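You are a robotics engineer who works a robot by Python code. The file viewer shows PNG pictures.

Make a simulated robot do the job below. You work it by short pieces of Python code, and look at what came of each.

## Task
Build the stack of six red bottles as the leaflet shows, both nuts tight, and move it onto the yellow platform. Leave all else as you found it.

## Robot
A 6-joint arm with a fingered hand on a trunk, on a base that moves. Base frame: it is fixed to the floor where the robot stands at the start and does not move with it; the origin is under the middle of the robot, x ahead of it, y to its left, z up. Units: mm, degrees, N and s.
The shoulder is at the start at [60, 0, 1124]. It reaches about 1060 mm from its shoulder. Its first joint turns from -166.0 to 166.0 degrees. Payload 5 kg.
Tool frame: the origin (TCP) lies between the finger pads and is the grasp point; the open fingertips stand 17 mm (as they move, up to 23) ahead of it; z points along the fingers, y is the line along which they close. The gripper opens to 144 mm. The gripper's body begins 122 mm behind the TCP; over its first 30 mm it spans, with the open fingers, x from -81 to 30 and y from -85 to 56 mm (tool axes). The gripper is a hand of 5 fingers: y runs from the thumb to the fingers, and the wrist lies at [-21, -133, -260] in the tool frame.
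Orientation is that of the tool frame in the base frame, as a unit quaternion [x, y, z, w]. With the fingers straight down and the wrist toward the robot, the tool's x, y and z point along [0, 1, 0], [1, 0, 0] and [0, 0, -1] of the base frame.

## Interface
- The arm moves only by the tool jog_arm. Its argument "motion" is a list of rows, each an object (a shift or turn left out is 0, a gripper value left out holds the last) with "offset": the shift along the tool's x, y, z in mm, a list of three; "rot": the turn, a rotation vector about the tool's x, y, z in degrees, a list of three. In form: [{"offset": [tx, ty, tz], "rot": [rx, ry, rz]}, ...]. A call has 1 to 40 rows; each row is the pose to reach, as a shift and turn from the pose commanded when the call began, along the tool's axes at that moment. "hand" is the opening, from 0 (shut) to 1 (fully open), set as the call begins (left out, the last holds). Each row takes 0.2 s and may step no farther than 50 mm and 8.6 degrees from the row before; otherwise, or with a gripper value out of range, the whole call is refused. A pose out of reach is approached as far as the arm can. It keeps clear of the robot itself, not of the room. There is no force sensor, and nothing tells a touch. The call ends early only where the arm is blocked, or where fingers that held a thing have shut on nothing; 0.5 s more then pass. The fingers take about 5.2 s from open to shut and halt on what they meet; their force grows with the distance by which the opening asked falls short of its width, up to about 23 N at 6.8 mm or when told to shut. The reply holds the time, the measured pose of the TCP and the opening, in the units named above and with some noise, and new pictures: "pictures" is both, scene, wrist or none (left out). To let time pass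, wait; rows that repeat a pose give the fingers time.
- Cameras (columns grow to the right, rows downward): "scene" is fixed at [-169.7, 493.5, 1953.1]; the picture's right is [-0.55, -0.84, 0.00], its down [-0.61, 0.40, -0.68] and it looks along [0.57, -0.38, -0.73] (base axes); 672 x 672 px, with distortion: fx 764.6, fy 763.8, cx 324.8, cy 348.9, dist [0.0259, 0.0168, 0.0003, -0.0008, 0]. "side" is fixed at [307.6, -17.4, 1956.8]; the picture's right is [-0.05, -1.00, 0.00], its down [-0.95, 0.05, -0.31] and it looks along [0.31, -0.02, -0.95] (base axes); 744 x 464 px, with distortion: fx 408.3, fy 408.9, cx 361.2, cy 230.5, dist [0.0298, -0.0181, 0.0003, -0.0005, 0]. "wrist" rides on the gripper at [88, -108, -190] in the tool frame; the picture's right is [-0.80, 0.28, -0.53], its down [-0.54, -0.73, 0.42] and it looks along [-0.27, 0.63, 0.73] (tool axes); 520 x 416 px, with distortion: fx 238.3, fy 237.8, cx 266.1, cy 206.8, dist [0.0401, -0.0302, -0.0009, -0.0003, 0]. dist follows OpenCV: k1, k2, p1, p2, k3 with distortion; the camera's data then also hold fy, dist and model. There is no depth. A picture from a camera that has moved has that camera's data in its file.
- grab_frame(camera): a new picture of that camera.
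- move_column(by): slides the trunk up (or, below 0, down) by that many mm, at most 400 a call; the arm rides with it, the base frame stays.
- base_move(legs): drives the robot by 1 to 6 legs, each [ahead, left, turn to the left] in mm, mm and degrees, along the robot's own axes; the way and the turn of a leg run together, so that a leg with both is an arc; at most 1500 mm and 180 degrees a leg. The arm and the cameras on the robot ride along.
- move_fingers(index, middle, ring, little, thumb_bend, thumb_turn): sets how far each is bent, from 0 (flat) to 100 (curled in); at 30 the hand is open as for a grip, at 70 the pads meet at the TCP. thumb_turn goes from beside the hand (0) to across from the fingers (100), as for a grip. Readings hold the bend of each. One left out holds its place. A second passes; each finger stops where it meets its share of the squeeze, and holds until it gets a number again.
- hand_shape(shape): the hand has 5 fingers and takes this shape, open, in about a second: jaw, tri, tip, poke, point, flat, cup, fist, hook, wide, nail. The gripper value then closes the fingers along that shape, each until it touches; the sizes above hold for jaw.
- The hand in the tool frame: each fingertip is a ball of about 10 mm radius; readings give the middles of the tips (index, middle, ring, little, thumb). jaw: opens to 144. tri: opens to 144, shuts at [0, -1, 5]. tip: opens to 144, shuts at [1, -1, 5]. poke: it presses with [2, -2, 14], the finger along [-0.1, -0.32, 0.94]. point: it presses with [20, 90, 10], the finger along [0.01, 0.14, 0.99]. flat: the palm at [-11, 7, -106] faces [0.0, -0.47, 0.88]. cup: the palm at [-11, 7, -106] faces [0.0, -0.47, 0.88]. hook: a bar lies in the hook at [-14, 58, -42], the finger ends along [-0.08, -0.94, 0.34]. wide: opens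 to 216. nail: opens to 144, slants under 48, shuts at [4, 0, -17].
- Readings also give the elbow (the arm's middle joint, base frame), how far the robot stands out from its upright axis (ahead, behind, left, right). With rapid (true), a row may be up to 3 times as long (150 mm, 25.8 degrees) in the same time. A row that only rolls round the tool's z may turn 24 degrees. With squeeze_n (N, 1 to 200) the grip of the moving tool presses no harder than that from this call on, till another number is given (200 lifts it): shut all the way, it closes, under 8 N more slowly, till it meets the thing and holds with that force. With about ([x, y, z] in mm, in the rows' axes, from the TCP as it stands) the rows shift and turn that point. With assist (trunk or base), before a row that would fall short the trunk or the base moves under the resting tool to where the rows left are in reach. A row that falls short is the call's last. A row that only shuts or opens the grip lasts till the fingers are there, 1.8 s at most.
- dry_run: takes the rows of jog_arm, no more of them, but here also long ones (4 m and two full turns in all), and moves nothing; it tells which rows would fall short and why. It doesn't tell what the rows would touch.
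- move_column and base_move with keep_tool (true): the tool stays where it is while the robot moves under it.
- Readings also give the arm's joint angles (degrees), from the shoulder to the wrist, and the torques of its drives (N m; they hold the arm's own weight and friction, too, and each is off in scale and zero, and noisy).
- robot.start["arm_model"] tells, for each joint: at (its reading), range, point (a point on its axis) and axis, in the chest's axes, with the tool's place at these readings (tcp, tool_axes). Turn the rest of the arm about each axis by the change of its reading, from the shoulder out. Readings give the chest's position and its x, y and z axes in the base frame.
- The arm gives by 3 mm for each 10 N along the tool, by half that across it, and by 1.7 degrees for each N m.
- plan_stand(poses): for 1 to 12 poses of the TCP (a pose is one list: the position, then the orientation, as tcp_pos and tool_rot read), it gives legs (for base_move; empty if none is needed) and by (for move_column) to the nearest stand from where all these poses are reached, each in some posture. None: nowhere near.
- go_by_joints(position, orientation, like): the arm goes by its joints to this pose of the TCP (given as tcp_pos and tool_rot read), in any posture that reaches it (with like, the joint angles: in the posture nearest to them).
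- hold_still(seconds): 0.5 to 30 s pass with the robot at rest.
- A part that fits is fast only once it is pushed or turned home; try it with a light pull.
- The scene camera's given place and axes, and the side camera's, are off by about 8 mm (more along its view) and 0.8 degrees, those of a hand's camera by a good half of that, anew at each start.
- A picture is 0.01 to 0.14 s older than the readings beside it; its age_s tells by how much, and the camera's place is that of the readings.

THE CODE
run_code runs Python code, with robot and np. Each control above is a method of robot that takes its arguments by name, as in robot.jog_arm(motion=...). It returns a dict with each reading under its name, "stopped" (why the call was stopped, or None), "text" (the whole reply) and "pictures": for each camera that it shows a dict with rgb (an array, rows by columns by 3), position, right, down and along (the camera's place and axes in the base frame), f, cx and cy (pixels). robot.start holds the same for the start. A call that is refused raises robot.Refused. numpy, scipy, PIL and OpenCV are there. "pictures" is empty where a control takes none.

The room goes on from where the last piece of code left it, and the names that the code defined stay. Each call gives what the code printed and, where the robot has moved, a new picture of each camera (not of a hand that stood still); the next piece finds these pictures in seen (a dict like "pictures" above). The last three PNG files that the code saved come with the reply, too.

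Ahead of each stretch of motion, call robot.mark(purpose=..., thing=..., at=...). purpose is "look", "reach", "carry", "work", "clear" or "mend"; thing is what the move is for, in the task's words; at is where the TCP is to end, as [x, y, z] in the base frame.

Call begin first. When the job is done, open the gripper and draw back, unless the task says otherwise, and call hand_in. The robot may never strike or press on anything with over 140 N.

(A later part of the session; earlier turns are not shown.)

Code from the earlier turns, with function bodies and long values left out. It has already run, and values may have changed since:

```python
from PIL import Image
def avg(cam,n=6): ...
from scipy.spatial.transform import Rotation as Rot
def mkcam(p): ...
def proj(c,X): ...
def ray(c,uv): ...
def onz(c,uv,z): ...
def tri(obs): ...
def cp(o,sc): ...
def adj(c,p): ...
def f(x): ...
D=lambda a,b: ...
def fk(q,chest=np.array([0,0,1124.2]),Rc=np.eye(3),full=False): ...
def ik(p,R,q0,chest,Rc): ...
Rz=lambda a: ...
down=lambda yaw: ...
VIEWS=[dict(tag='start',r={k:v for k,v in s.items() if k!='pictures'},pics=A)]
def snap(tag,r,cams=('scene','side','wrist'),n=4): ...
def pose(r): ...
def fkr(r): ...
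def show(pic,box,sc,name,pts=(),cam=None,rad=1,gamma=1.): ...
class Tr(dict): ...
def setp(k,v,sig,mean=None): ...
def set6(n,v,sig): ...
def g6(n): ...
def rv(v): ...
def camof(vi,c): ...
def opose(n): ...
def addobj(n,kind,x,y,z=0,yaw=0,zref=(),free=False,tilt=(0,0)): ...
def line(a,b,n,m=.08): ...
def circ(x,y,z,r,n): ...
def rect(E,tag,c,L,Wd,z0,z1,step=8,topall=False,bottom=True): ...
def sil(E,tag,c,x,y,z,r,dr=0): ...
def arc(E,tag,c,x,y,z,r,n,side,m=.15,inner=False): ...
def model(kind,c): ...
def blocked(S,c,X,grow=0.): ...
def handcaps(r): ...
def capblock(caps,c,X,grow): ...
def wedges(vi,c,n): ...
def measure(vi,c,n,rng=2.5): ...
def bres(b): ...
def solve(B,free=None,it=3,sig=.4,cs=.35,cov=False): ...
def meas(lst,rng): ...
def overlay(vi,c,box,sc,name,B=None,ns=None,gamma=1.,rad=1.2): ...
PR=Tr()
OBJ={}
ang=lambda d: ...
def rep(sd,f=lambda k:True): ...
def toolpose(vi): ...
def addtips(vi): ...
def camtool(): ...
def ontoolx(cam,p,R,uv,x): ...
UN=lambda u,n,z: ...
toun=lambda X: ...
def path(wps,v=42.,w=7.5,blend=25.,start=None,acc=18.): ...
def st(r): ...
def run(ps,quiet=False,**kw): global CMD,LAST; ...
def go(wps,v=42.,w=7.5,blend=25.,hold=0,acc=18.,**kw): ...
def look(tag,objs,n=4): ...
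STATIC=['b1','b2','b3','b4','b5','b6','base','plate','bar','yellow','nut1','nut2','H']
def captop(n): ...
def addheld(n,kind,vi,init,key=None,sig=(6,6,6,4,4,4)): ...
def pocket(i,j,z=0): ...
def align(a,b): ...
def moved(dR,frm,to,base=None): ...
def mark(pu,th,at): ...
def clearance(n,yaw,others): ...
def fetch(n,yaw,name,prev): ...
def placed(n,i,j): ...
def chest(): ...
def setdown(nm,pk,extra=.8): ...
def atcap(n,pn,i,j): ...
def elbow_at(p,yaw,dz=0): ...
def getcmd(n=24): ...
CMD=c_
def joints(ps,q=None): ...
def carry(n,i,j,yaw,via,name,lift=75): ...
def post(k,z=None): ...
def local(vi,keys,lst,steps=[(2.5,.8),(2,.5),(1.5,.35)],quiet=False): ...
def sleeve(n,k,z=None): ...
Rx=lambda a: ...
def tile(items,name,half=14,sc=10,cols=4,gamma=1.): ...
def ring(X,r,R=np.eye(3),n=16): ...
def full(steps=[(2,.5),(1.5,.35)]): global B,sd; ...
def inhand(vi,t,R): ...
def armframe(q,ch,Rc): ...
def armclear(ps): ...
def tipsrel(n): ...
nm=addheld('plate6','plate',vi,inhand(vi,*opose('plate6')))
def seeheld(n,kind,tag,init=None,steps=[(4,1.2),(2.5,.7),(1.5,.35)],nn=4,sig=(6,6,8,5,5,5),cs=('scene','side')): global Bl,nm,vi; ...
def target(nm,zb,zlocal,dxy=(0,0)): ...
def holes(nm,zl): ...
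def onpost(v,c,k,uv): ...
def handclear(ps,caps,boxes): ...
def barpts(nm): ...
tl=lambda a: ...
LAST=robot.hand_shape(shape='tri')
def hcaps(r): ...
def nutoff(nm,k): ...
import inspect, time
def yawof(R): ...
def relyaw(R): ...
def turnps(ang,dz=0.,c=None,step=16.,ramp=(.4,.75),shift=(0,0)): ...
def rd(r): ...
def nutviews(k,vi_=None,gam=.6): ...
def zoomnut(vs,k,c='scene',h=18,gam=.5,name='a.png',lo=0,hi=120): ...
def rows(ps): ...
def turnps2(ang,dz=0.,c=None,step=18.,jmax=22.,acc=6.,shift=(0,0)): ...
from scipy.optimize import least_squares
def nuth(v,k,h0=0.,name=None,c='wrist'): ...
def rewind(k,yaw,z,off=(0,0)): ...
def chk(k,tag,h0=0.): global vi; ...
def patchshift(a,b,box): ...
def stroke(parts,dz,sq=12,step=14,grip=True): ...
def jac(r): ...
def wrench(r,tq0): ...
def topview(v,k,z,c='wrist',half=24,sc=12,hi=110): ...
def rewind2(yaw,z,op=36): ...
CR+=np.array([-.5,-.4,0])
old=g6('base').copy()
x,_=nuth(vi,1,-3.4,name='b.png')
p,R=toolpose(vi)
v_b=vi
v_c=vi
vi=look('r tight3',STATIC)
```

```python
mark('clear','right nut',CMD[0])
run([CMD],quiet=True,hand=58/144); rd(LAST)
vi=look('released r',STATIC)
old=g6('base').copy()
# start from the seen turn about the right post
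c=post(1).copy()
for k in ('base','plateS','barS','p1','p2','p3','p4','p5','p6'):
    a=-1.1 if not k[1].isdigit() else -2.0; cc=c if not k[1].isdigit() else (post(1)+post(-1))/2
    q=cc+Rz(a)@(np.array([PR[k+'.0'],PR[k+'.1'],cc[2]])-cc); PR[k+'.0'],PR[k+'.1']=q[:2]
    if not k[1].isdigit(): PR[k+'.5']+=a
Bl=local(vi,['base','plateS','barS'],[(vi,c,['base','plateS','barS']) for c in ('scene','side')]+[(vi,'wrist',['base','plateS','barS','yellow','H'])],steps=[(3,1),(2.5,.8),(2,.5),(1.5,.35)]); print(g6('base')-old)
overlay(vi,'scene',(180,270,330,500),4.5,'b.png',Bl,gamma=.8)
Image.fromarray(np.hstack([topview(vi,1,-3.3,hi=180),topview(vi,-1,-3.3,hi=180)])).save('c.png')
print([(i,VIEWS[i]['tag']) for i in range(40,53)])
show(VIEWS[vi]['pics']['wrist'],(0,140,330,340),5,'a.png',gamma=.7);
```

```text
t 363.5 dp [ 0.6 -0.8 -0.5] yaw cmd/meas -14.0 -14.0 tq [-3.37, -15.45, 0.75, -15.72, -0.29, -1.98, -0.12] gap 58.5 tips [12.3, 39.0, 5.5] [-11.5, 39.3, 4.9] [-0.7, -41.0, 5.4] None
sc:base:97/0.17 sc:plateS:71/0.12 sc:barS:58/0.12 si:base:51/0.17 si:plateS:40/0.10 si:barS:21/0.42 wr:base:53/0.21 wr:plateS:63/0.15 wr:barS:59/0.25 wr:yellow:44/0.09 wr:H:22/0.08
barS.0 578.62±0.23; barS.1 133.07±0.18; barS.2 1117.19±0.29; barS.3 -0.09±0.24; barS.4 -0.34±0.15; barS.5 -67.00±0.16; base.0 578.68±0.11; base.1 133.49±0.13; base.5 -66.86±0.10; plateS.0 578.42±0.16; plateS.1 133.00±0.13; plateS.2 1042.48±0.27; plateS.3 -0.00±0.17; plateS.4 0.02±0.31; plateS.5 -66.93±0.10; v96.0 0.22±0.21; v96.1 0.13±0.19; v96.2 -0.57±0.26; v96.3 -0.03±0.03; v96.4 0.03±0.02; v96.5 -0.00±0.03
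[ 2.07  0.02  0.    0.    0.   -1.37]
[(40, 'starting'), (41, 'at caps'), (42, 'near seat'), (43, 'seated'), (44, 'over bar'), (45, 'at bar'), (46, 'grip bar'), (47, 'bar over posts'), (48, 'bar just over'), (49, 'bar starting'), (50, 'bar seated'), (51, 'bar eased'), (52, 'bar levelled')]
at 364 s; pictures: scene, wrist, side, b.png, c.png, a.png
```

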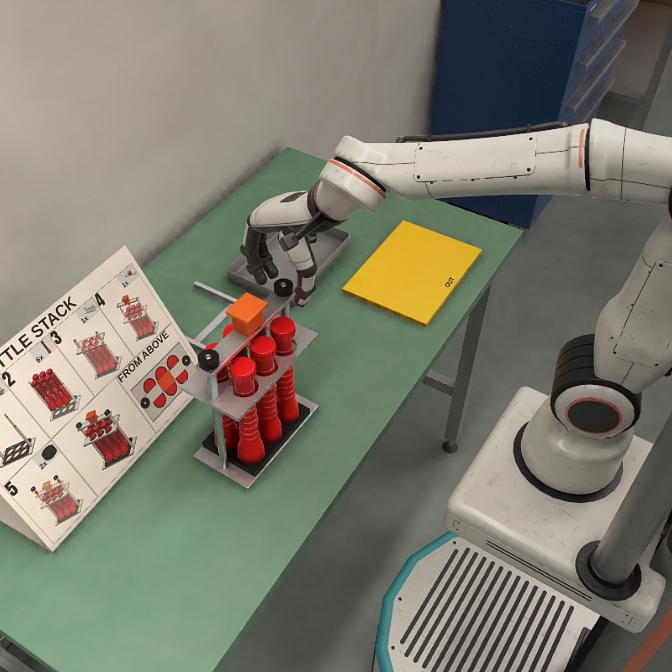

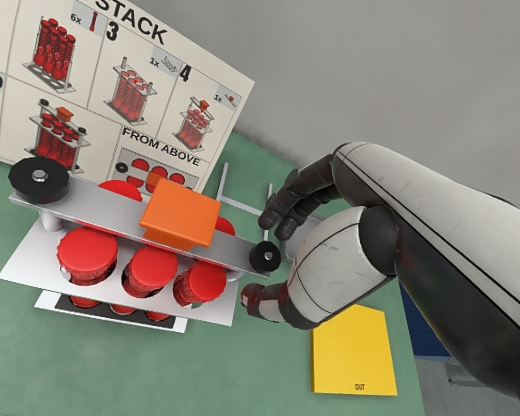

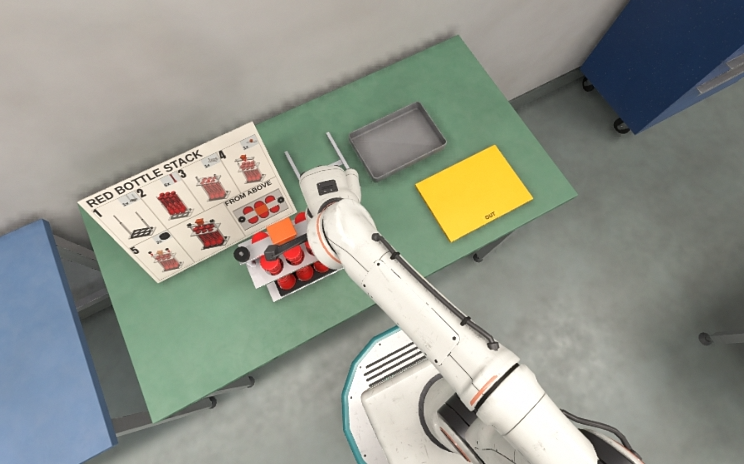

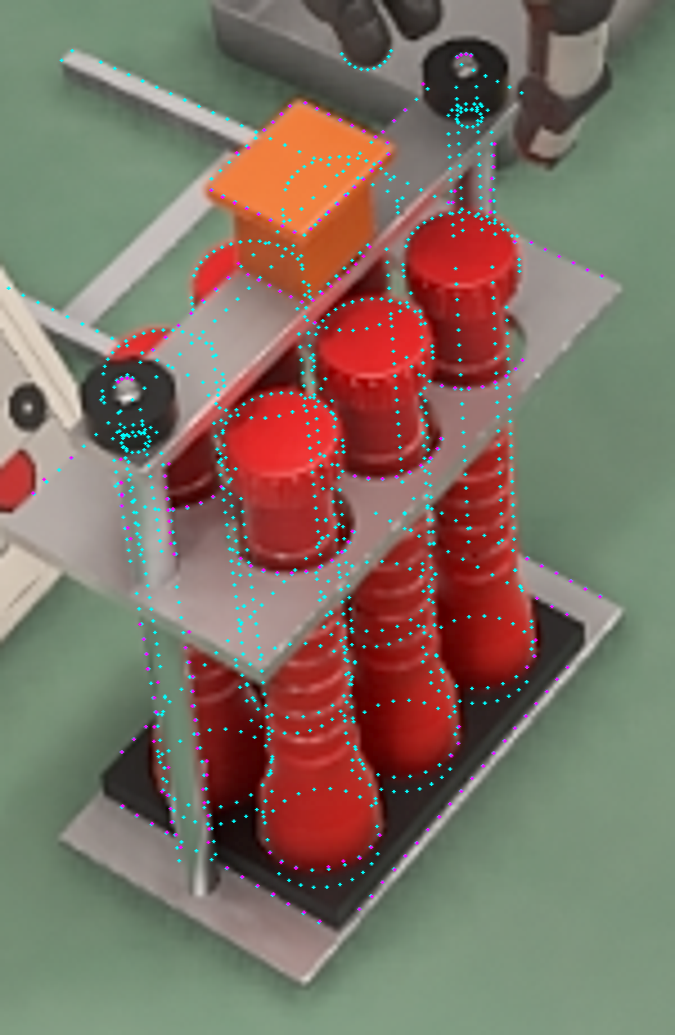

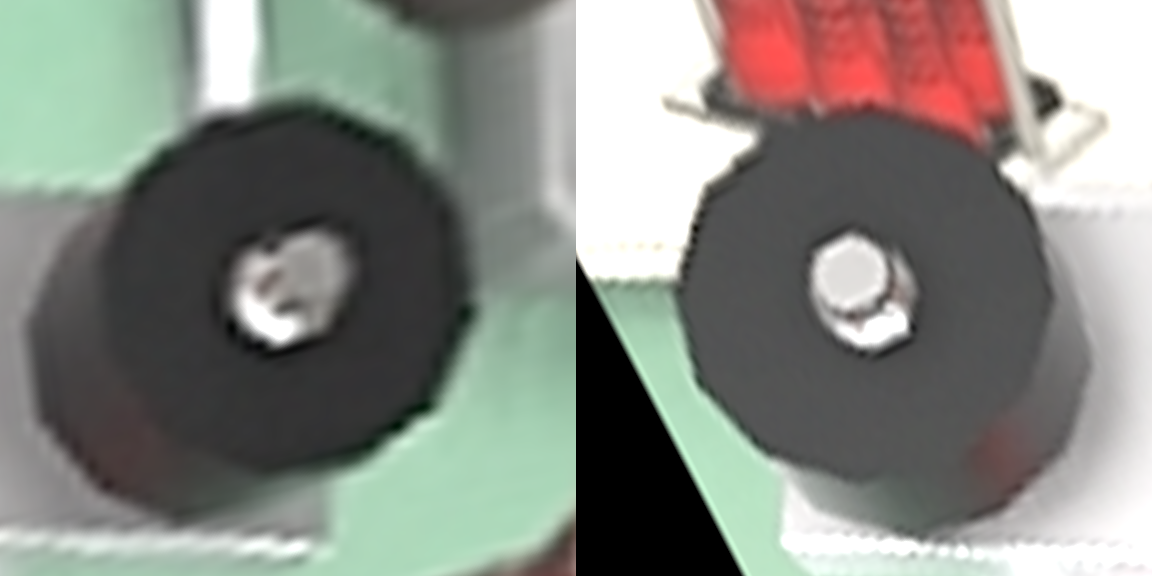

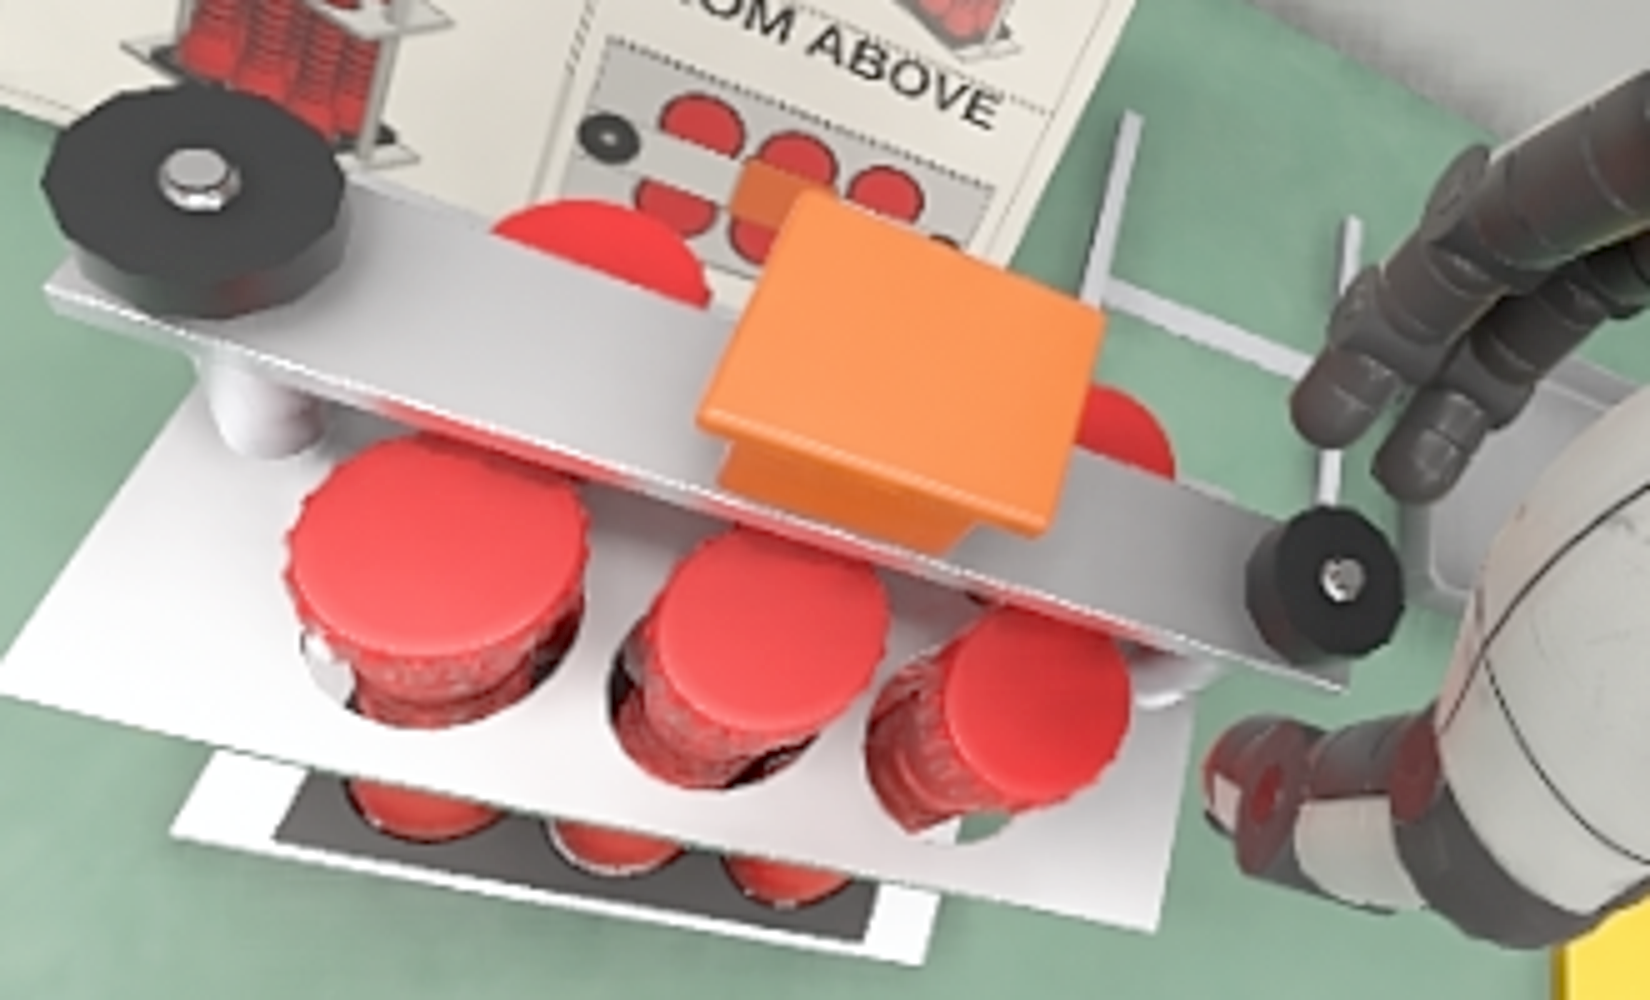

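```python
print(g6('h46'),VIEWS[46]['r']['fingertips'],VIEWS[46]['r']['shape'],g6('h47'))
tb,Rb=opose('barS'); print(tb,PR['barS.5'])
YH=PR['barS.5']+90; RH=down(YH); pH_=np.array([tb[0],tb[1],1136.5])+RH[:,1]*0.6
p0,R0=CMD
ps=path([(p0+(pH_-p0)*.4,RH),(pH_,RH)],v=25,acc=12)
print(np.round([toun(p) for p,R in ps]).tolist())
c=toun(tb); hb=[((c[0]-26,c[1]-21.5,1155),(c[0]+26,c[1]+21.5,1162.5)),((c[0]-19,c[1]-14.5,1119),(c[0]+19,c[1]+14.5,1156))]
print(handclear(ps,hcaps(LAST),hb))
ty,Ry=opose('yellow'); print(ty,toun(ty),PR['yellow.5'],PR['yH'])
RY=down(PR['yellow.5']+90); pY=np.array([ty[0],ty[1],1136.5+11.4])
ps2=ps+path([(pH_+[0,0,45],RH),(pY+[0,0,34],RY),(pY,RY)],start=(pH_,RH),v=40)
print(len(ps2)); print(np.round(joints(ps2)).astype(int).tolist()); print(armclear(ps2))
print(robot.dry_run(motion=rows(ps2))['text'])
ims=[]
for v in (46,47):
    u,w=proj(camof(v,'scene'),np.array([toolpose(v)[0]+[0,0,15]]))[0].astype(int); ims.append(show(VIEWS[v]['pics']['scene'],(u-50,w-50,u+50,w+50),5.5,None,gamma=.7))
ims.append(show(VIEWS[47]['pics']['wrist'],(225,200,335,310),5,None,gamma=.7))
Image.fromarray(np.hstack(ims)).save('a.png')
```

```text
[ -3.73   0.1   22.91   0.63  -0.39 -89.98] [[9.0, 23.4, 5.7], [-15.4, 24.6, 5.2], [-39.1, 18.8, 0.7], [-60.0, 21.0, -17.2], [0.1, -22.7, 2.5]] jaw [ -4.03   0.34  23.67   0.08  -1.01 -89.55]
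[ 578.62  133.07 1117.19] -67.00210018954581
[[214.0, 578.0, 1137.0], [198.0, 579.0, 1137.0], [174.0, 579.0, 1137.0], [150.0, 580.0, 1137.0], [133.0, 580.0, 1137.0], [127.0, 581.0, 1136.0]]
[41. 31. 15.  8.  8.  8.]
[ 771.15 -370.2   855.01] [664.25 538.98 855.01] -65.06053927413255 6.341820404063167
24
[[-15, -12, 119, -36, 48, 26, 0], [-16, -12, 118, -32, 46, 20, 0], [-18, -11, 118, -29, 45, 16, 0], [-21, -10, 117, -32, 46, 21, 0], [-24, -9, 116, -34, 47, 24, 0], [-24, -8, 115, -35, 47, 25, 0], [-24, -9, 114, -35, 49, 24, 0], [-24, -9, 112, -34, 53, 21, 0], [-20, -12, 112, -30, 53, 14, 0], [-14, -14, 114, -25, 51, 6, 0], [-8, -15, 115, -20, 50, -2, 0], [-2, -16, 116, -14, 50, -11, 0], [5, -16, 116, -9, 50, -21, 0], [11, -15, 116, -3, 51, -30, 0], [17, -14, 114, 1, 53, -39, 0], [23, -12, 113, 5, 54, -47, 0], [28, -10, 110, 8, 57, -55, 0], [33, -7, 107, 10, 59, -61, 0], [37, -3, 104, 12, 61, -67, 0], [41, 0, 100, 13, 64, -72, 0], [45, 4, 95, 13, 67, -77, 0], [48, 9, 91, 13, 70, -81, 0], [49, 10, 93, 15, 67, -82, 0], [49, 10, 93, 16, 66, -83, 0]]
[291. 291. 291. 294. 298. 299. 306. 328. 333. 332. 335. 342. 354. 369. 387. 409. 432. 458. 484. 507. 527. 541. 536. 533.]
every row is in reach
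fingertips at the last pose, as now bent (base frame): [[801.0, -344.0, 1141.0], [811.0, -366.0, 1141.0], [777.0, -407.0, 1224.0], [782.0, -423.0, 1234.0], [734.0, -388.0, 1141.0]]
at 364 s; pictures: scene, wrist, side, a.png
```

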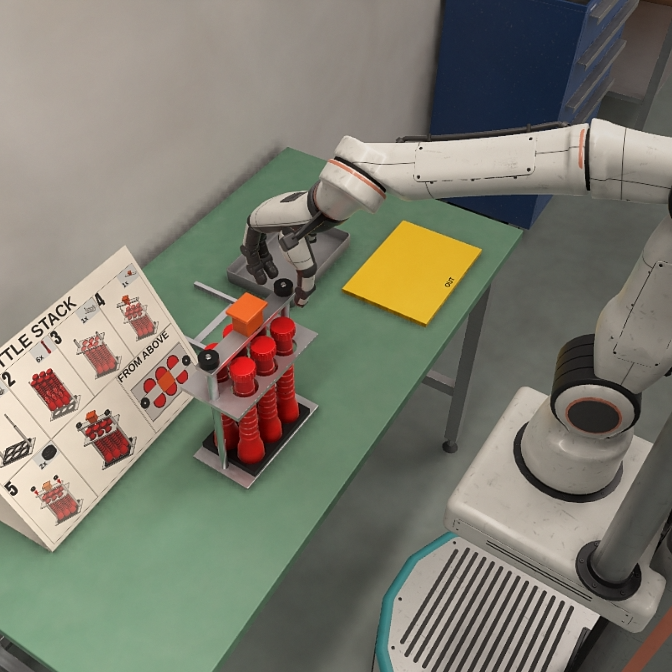

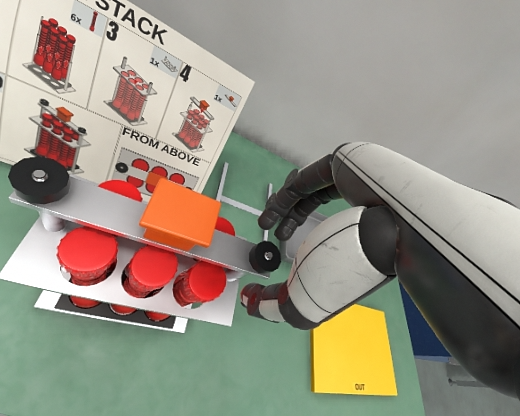

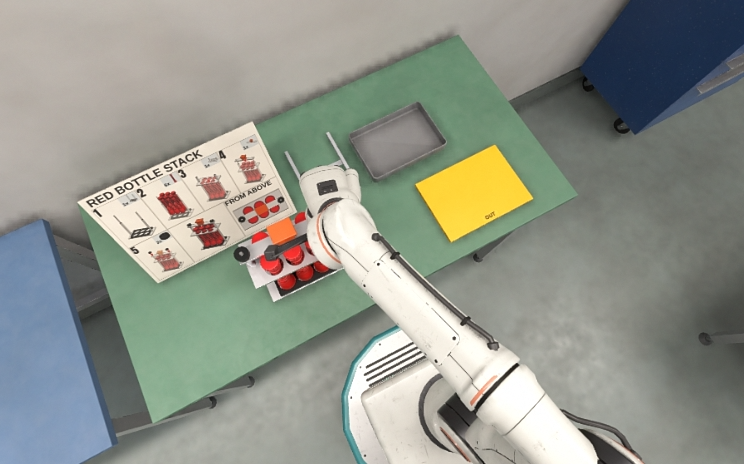

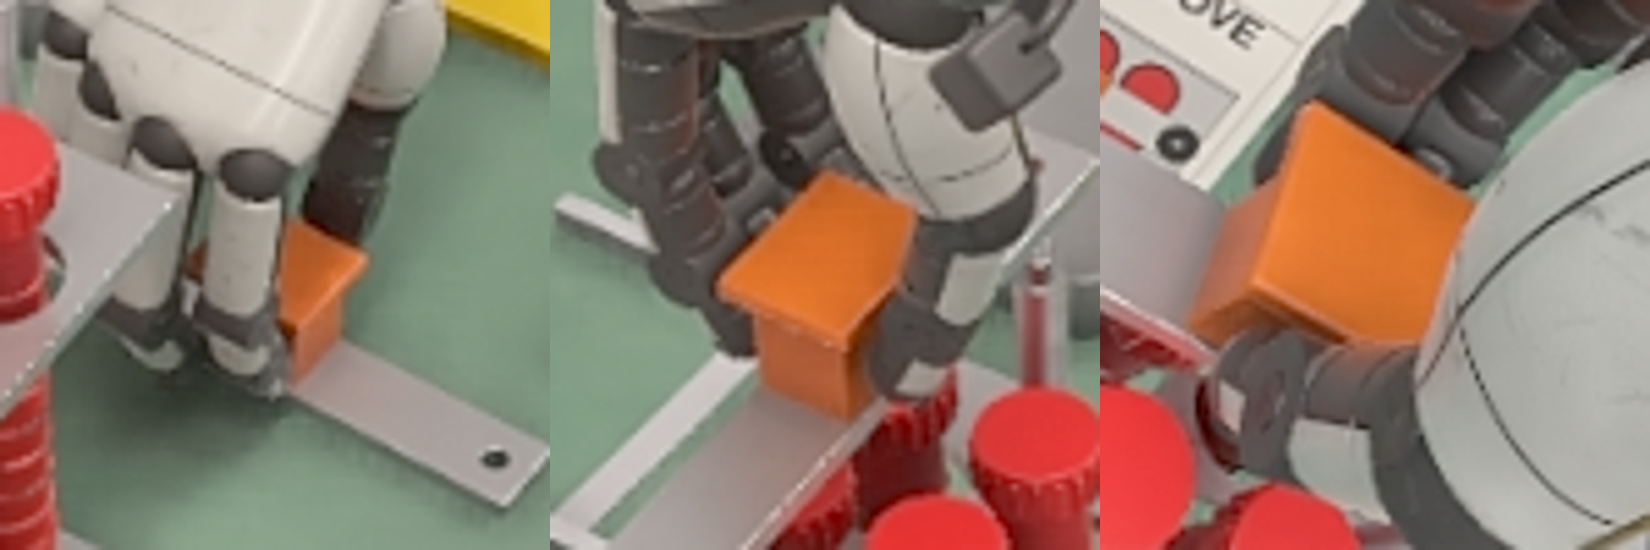

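```python
mark('reach','handle of the stack',pH_)
run(ps,quiet=True); rd(LAST); tqfree=np.array(LAST['joint torques']); rfree=LAST
vi=look('at handle',STATIC); local(vi,[],[(vi,'wrist',None)],quiet=True)
ih=inhand(vi,*opose('barS')); print(ih)
assert np.abs(ih[:2]).max()<2.5
run([CMD],quiet=True,hand=0,squeeze_n=200); rd(LAST)
vi=look('grip handle',STATIC)
def handleviews(v):
    ims=[]
    u,w=proj(camof(v,'scene'),np.array([toolpose(v)[0]+[0,0,15]]))[0].astype(int); ims.append(show(VIEWS[v]['pics']['scene'],(u-55,w-55,u+55,w+55),7,None,gamma=.7))
    ims.append(show(VIEWS[v]['pics']['wrist'],(225,200,335,310),7,None,gamma=.7))
    Image.fromarray(np.hstack(ims)).save('a.png')
handleviews(vi); print(LAST['fingertips'])
```

```text
t 365.3 dp [ 1.1 -1.1 -0.4] yaw cmd/meas -2.3 -2.3 tq [-2.81, -16.44, 1.16, -16.2, -0.2, -1.82, -0.07] gap 58.5 tips [12.3, 39.0, 5.5] [-11.5, 39.3, 4.9] [-0.7, -41.0, 5.4] None
[  0.47  -0.33  18.17  -0.34  -0.25 -90.03]
t 367.2 dp [ 1.5 -0.1 -1.9] yaw cmd/meas -2.3 -2.3 tq [-3.14, -16.47, 0.96, -16.16, 0.07, -1.47, -0.15] gap 24.0 tips [12.9, 22.7, 5.4] [-12.9, 22.7, 6.1] [-0.3, -22.4, 4.6] None
[[12.9, 22.7, 5.4], [-12.9, 22.7, 6.1], [-35.5, -10.3, -85.3], [-51.0, -10.4, -95.3], [-0.3, -22.4, 4.6]]
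at 367 s; pictures: scene, wrist, side, a.png
```

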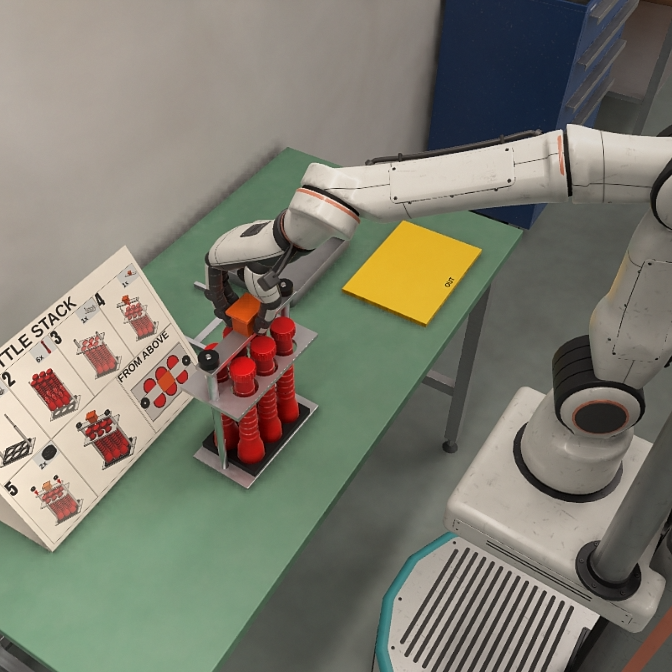

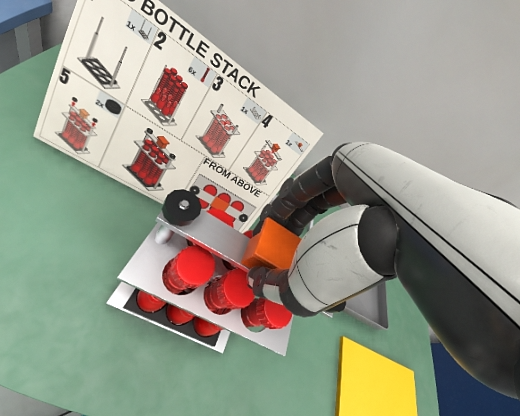

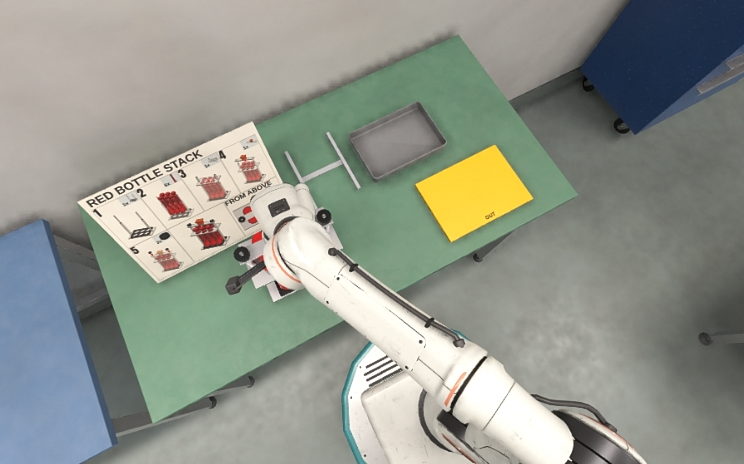

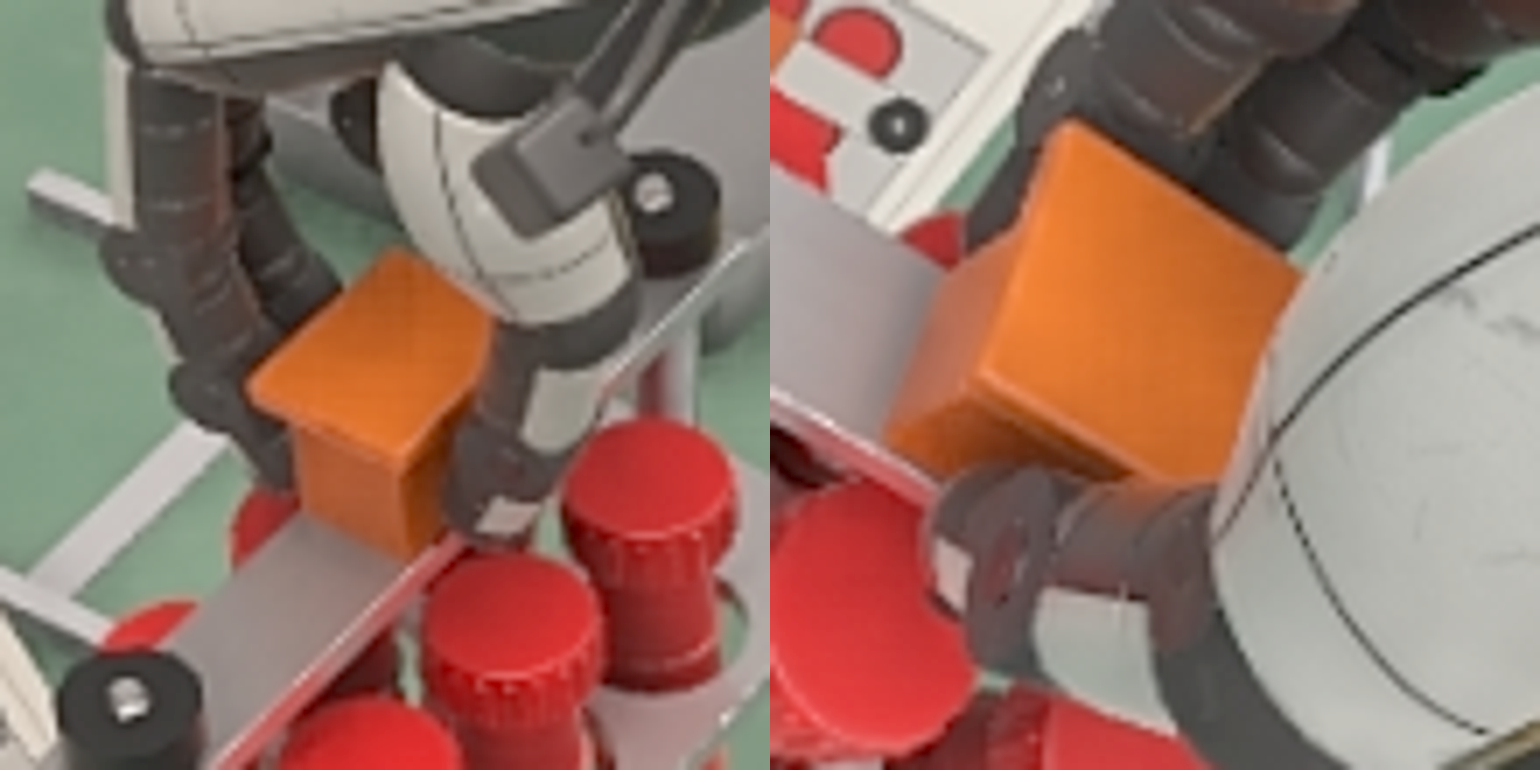

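```python
mark('carry','stack of six red bottles',pY)
v_grip=vi
S0={k:opose(k) for k in ('base','plateS','barS')}
local(vi,[],[(vi,'wrist',None)],quiet=True)
IH={k:inhand(vi,*opose(k)) for k in ('base','plateS','barS')}; print(IH)
p0,R0=CMD
run([(p0+[0,0,z],R0) for z in (1.5,4,7,11,15,18)],quiet=True); rd(LAST); print(wrench(LAST,tqfree))
STATIC0=list(STATIC); STATIC[:]=['yellow','H']
seeheld('base','base','stack lifted',init=IH['base']+np.array([0,0,4,0,0,0]),sig=(6,6,6,2,2,2))
print(g6(OBJ[nm]['held'])); t,R=opose(nm); print(t-S0['base'][0],np.degrees(Rot.from_matrix(R@S0['base'][1].T).as_rotvec()))
handleviews(vi); overlay(vi,'scene',(180,270,330,500),4.5,'b.png',Bl,gamma=.8)
```

```text
{'base': array([  0.57,  -0.65, 279.84,  -0.05,  -0.03, -89.95]), 'plateS': array([  0.33,  -1.24,  92.37,  -0.03,  -0.03, -90.01]), 'barS': array([  0.37,  -1.1 ,  17.66,  -0.33,  -0.25, -90.09])}
t 369.5 dp [-0.2  0.3 -1. ] yaw cmd/meas -2.3 -2.2 tq [-2.35, -25.78, 0.94, -25.33, -0.83, -3.97, 0.18] gap 23.0 tips [12.9, 22.7, 5.4] [-12.9, 22.7, 6.1] [1.8, -23.7, 3.9] None
[ 0.04 -2.02 16.2   0.88 -0.36  0.32]
wr:yellow:43/0.07 wr:tips99:5/0.43 wr:base@99:71/0.56 sc:base@99:105/0.73 si:base@99:3/0.18
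h99.0 2.38±0.27; h99.1 -0.31±0.36; h99.2 286.16±0.68; h99.3 -0.67±0.20; h99.4 0.95±0.18; h99.5 -89.52±0.29; v99.0 0.02±0.49; v99.1 -0.04±0.50; v99.2 -0.08±0.57; v99.3 -0.05±0.04; v99.4 0.01±0.05; v99.5 0.09±0.05
tool err [ 0.22 -1.08 -1.  ] [ 0.07 -0.18  0.  ]
[  2.38  -0.31 286.16  -0.67   0.95 -89.52]
[ 0.41  1.17 12.33] [ 1.21 -0.44  0.34]
at 370 s; pictures: scene, wrist, side, a.png, b.png
```

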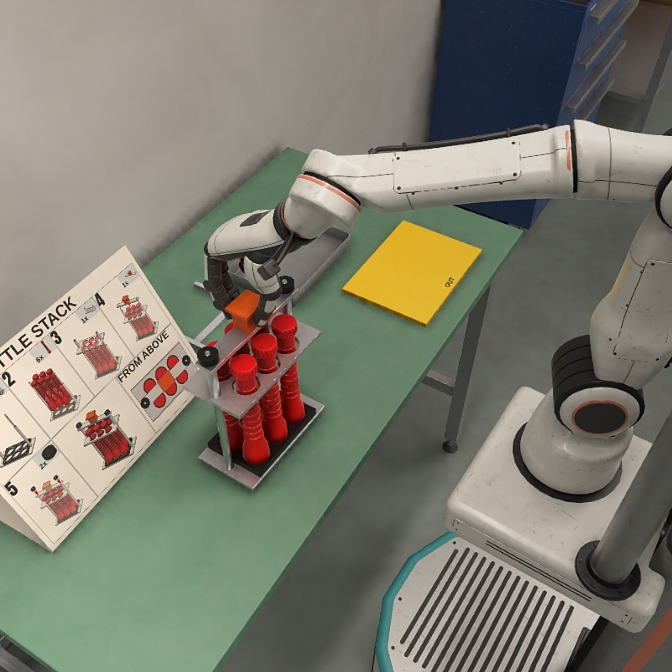

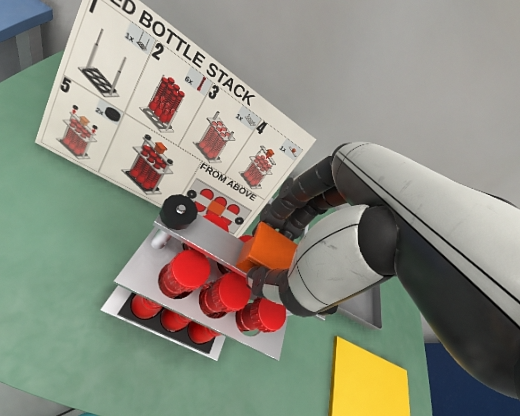

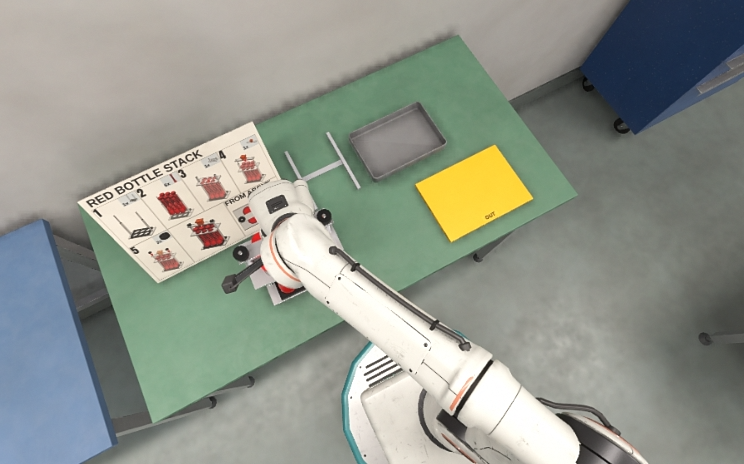

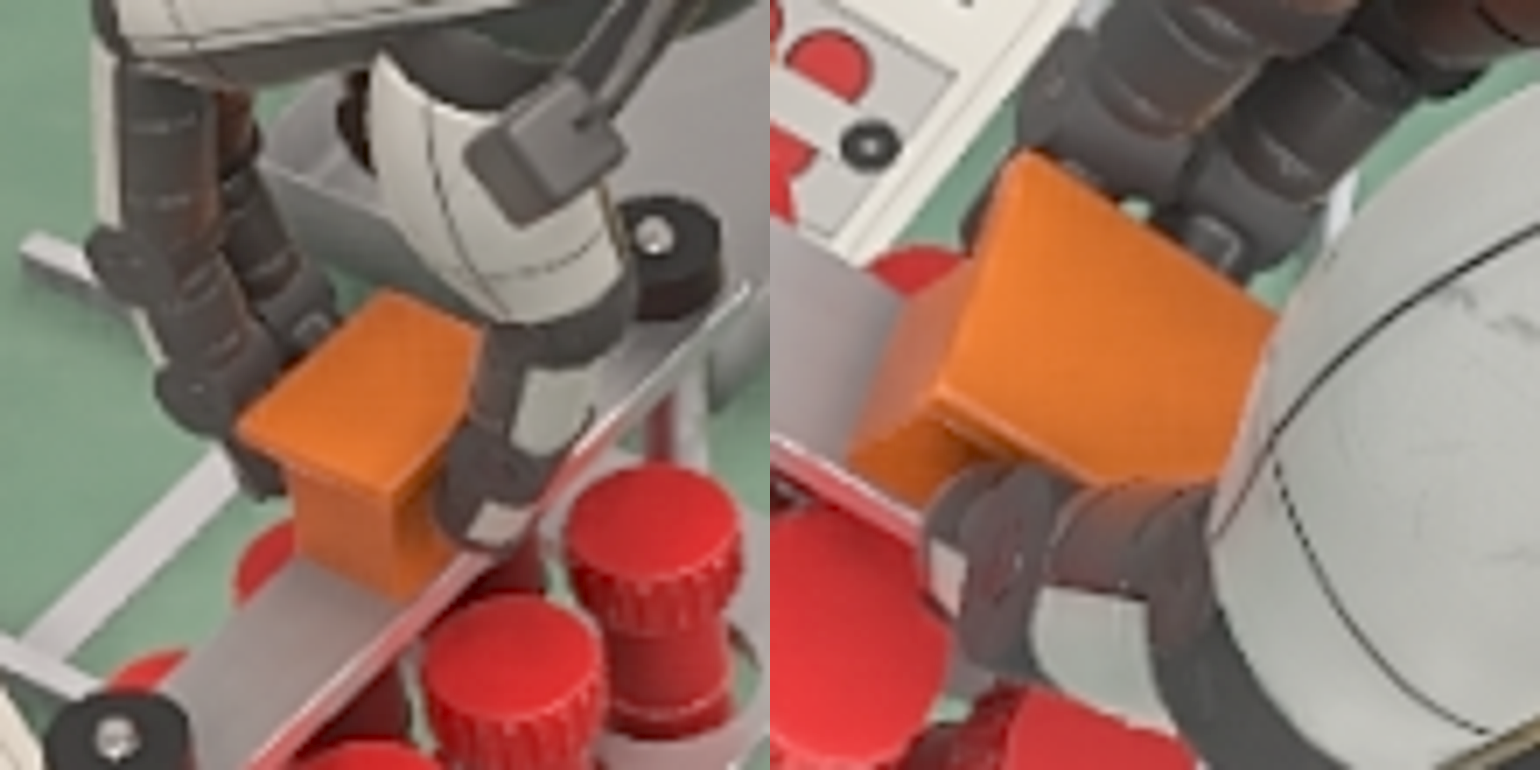

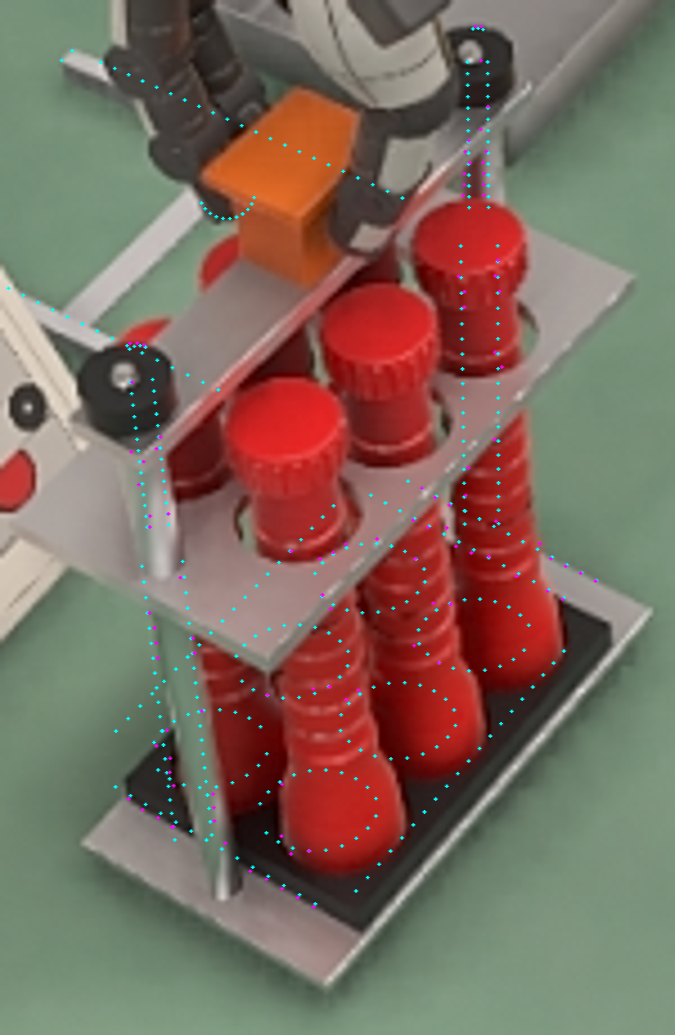

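```python
A=VIEWS[vi]['pics']
for i in range(4):
    time.sleep(.3)
    s=robot.grab_frame(camera='scene')['pictures']['scene']['rgb']; w=robot.grab_frame(camera='wrist')['pictures']['wrist']['rgb']
    print(np.round(patchshift(A['scene']['rgb'],s,(240,476,264,496)),2),np.round(patchshift(A['scene']['rgb'],s,(196,345,222,370)),2),np.round(patchshift(A['wrist']['rgb'],w,(160,192,200,230)),2))
def fitstack(v,guess):
    # rigid fit of base, plate and bar; guess = 6-vector about the handle
    global OBJ
    c0=S0['barS'][0]+[0,0,30]
    res={}
    dR=Rot.from_rotvec(np.radians(guess[3:])).as_matrix()
    for k,kind in (('base','base'),('plateS','plate'),('barS','bar')):
        t,R=S0[k]; res[k]=addheld(k+'h',kind,v,inhand(v,c0+guess[:3]+dR@(t-c0),dR@R),key=f'h{v}{k}',sig=(6,6,6,2,2,2))
    return res
# corner-based first guess from the scene picture
tB,RB=S0['base']; tP,RP=S0['plateS']; c0=S0['barS'][0]+[0,0,30]
P3=np.array([tB+RB@[sx*PR['bsL']/2,sy*PR['bsW']/2,PR['bsT']] for sx,sy in ((-1,-1),(1,-1),(-1,1))]+[tP+RP@[sx*PR['plL']/2,-PR['plW']/2,PR['plT']] for sx in (-1,1)]+[post(-1),post(1)])
uvz=np.array([(326,980),(650,610),(84,843),(270,660),(633,276),(123,371),(469,49)]); uv=(uvz+.5)/4.5+[180,270]-.5
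print(np.round((proj(camof(vi,'scene'),P3)+.5-[180,270])*4.5))
f=lambda g:np.r_[(proj(camof(vi,'scene'),c0+g[:3]+(P3-c0)@Rot.from_rotvec(np.radians(g[3:])).as_matrix().T)-uv).ravel(),g[:2]*.3]
so=least_squares(f,np.zeros(6)); G=so.x; print(G,np.abs(so.fun).max())
dR=Rot.from_rotvec(np.radians(G[3:])).as_matrix()
init=inhand(vi,c0+G[:3]+dR@(tB-c0),dR@RB); print(init)
seeheld('base','base','stack lifted',init=init,sig=(6,6,6,2,2,2))
print(g6(OBJ[nm]['held'])); t,R=opose(nm); print(t-S0['base'][0],np.degrees(Rot.from_matrix(R@S0['base'][1].T).as_rotvec()))
overlay(vi,'scene',(180,270,330,500),4.5,'b.png',Bl,gamma=.8); handleviews(vi)
```

```text
[-0.01  0.    1.  ] [-0.01 -0.01  1.  ] [-0.   -0.02  1.  ]
[-0.01 -0.    1.  ] [-0.01 -0.01  1.  ] [-0.01 -0.02  1.  ]
[-0.01  0.    1.  ] [-0.01 -0.01  1.  ] [-0.   -0.02  1.  ]
[-0.01  0.    1.  ] [-0.01 -0.01  1.  ] [-0.   -0.02  1.  ]
[[297. 980.]
 [619. 606.]
 [ 64. 841.]
 [262. 670.]
 [622. 287.]
 [125. 385.]
 [465.  61.]]
[-0.09 -0.77  5.73 -1.07  2.28 -0.63] 1.1455157455982885
[  0.38 -14.38 292.44   2.71  -0.08 -90.49]
wr:yellow:43/0.07 wr:tips100:5/0.44 wr:base@100:112/0.19 sc:base@100:170/0.36 si:base@100:4/0.22
h100.0 1.47±0.17; h100.1 -12.59±0.12; h100.2 290.57±0.54; h100.3 2.16±0.11; h100.4 0.04±0.10; h100.5 -90.63±0.11; v100.0 -0.40±0.45; v100.1 1.04±0.42; v100.2 -0.73±0.53; v100.3 -0.04±0.04; v100.4 -0.08±0.04; v100.5 -0.08±0.04
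tool err [-1.06 -1.51 -1.31] [-0.   -0.12  0.17]
[  1.47 -12.59 290.57   2.16   0.04 -90.63]
[-12.14  -5.3    7.58] [-0.82  1.88 -0.6 ]
at 370 s; pictures: b.png, a.png
```

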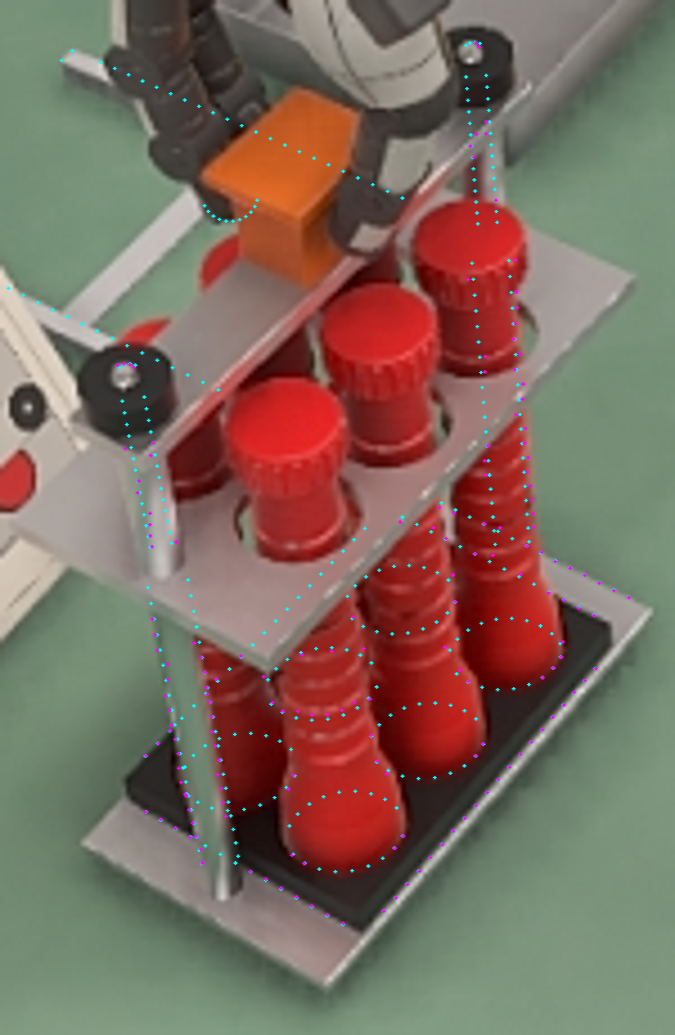

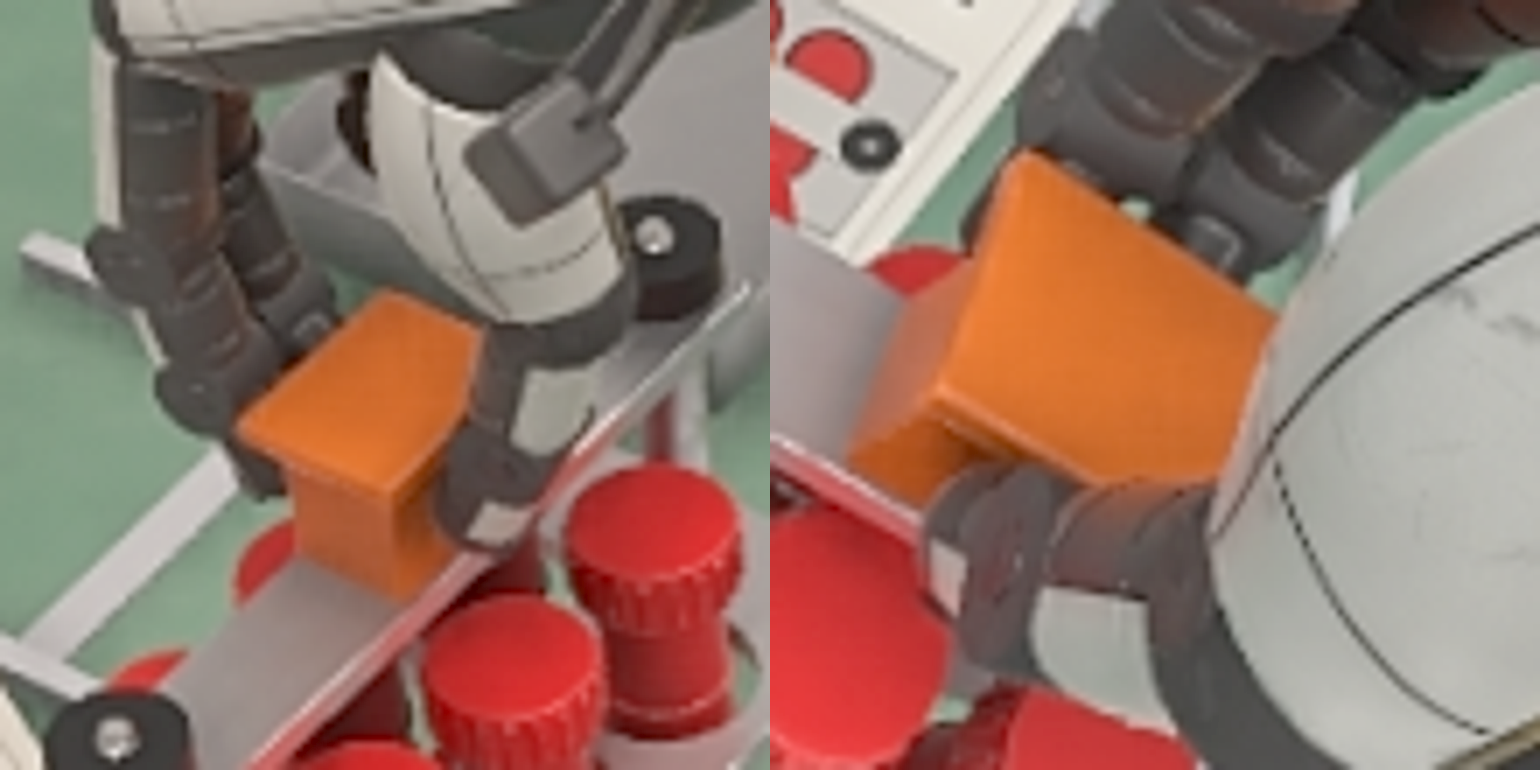

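```python
t,R=opose(nm); Rt=Rz(PR['yellow.5']); dR=Rt@R.T; print(np.degrees(Rot.from_matrix(dR).as_rotvec()), toun(t))
tgt=UN(388,552,855+11.4+13)
p1,R1=moved(dR,t,tgt); print(toun(p1),toun(CMD[0]))
def smooth(p1,R1,n):
    p0,R0=CMD; rv_=Rot.from_matrix(R1@R0.T).as_rotvec(); s=(1-np.cos(np.pi*np.arange(1,n+1)/n))/2
    return [(p0+(p1-p0)*k,Rot.from_rotvec(rv_*k).as_matrix()@R0) for k in s]
ps=smooth(p1,R1,17)
t_=robot.dry_run(motion=rows(ps))['text']; print(t_[:60]); assert t_.startswith('every row')
run(ps,quiet=True); rd(LAST)
seeheld('base','base','stack midway',sig=(6,6,6,2,2,2),steps=[(6,2),(4,1.2),(2.5,.7),(1.5,.35)])
print(g6(OBJ[nm]['held'])); t,R=opose(nm); print(toun(t),np.degrees(Rot.from_matrix(R@Rt.T).as_rotvec()))
overlay(vi,'scene',(270,190,430,420),4.5,'b.png',Bl,gamma=.8); handleviews(vi)
```

```text
[ 0.85 -1.87  2.4 ] [126.22 566.99 862.59]
[ 388.28  555.17 1171.61] [ 126.99  580.59 1154.5 ]
every row is in reach
fingertips at the last pose, as now be
t 374.1 dp [ 1.2 -1.  -1.4] yaw cmd/meas 0.1 -0.1 tq [-3.05, -22.75, 0.94, -25.45, 3.16, -3.09, 0.14] gap 23.0 tips [12.9, 22.7, 5.4] [-12.9, 22.7, 6.1] [1.8, -23.7, 3.9] None
wr:yellow:33/0.07 wr:H:43/0.03 wr:tips101:5/0.57 wr:base@101:107/0.29 sc:base@101:167/0.30 si:base@101:115/0.25
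h101.0 0.09±0.17; h101.1 -16.80±0.12; h101.2 291.90±0.47; h101.3 2.59±0.17; h101.4 -0.69±0.14; h101.5 -90.78±0.11; v101.0 -0.12±0.46; v101.1 0.50±0.43; v101.2 1.12±0.32; v101.3 0.01±0.04; v101.4 0.02±0.04; v101.5 -0.02±0.04
tool err [ 0.03 -0.53 -1.27] [-0.22  0.08 -0.18]
[  0.09 -16.8  291.9    2.59  -0.69 -90.78]
[389.43 547.78 878.06] [-1.06  0.28 -0.51]
at 375 s; pictures: scene, wrist, side, b.png, a.png
```

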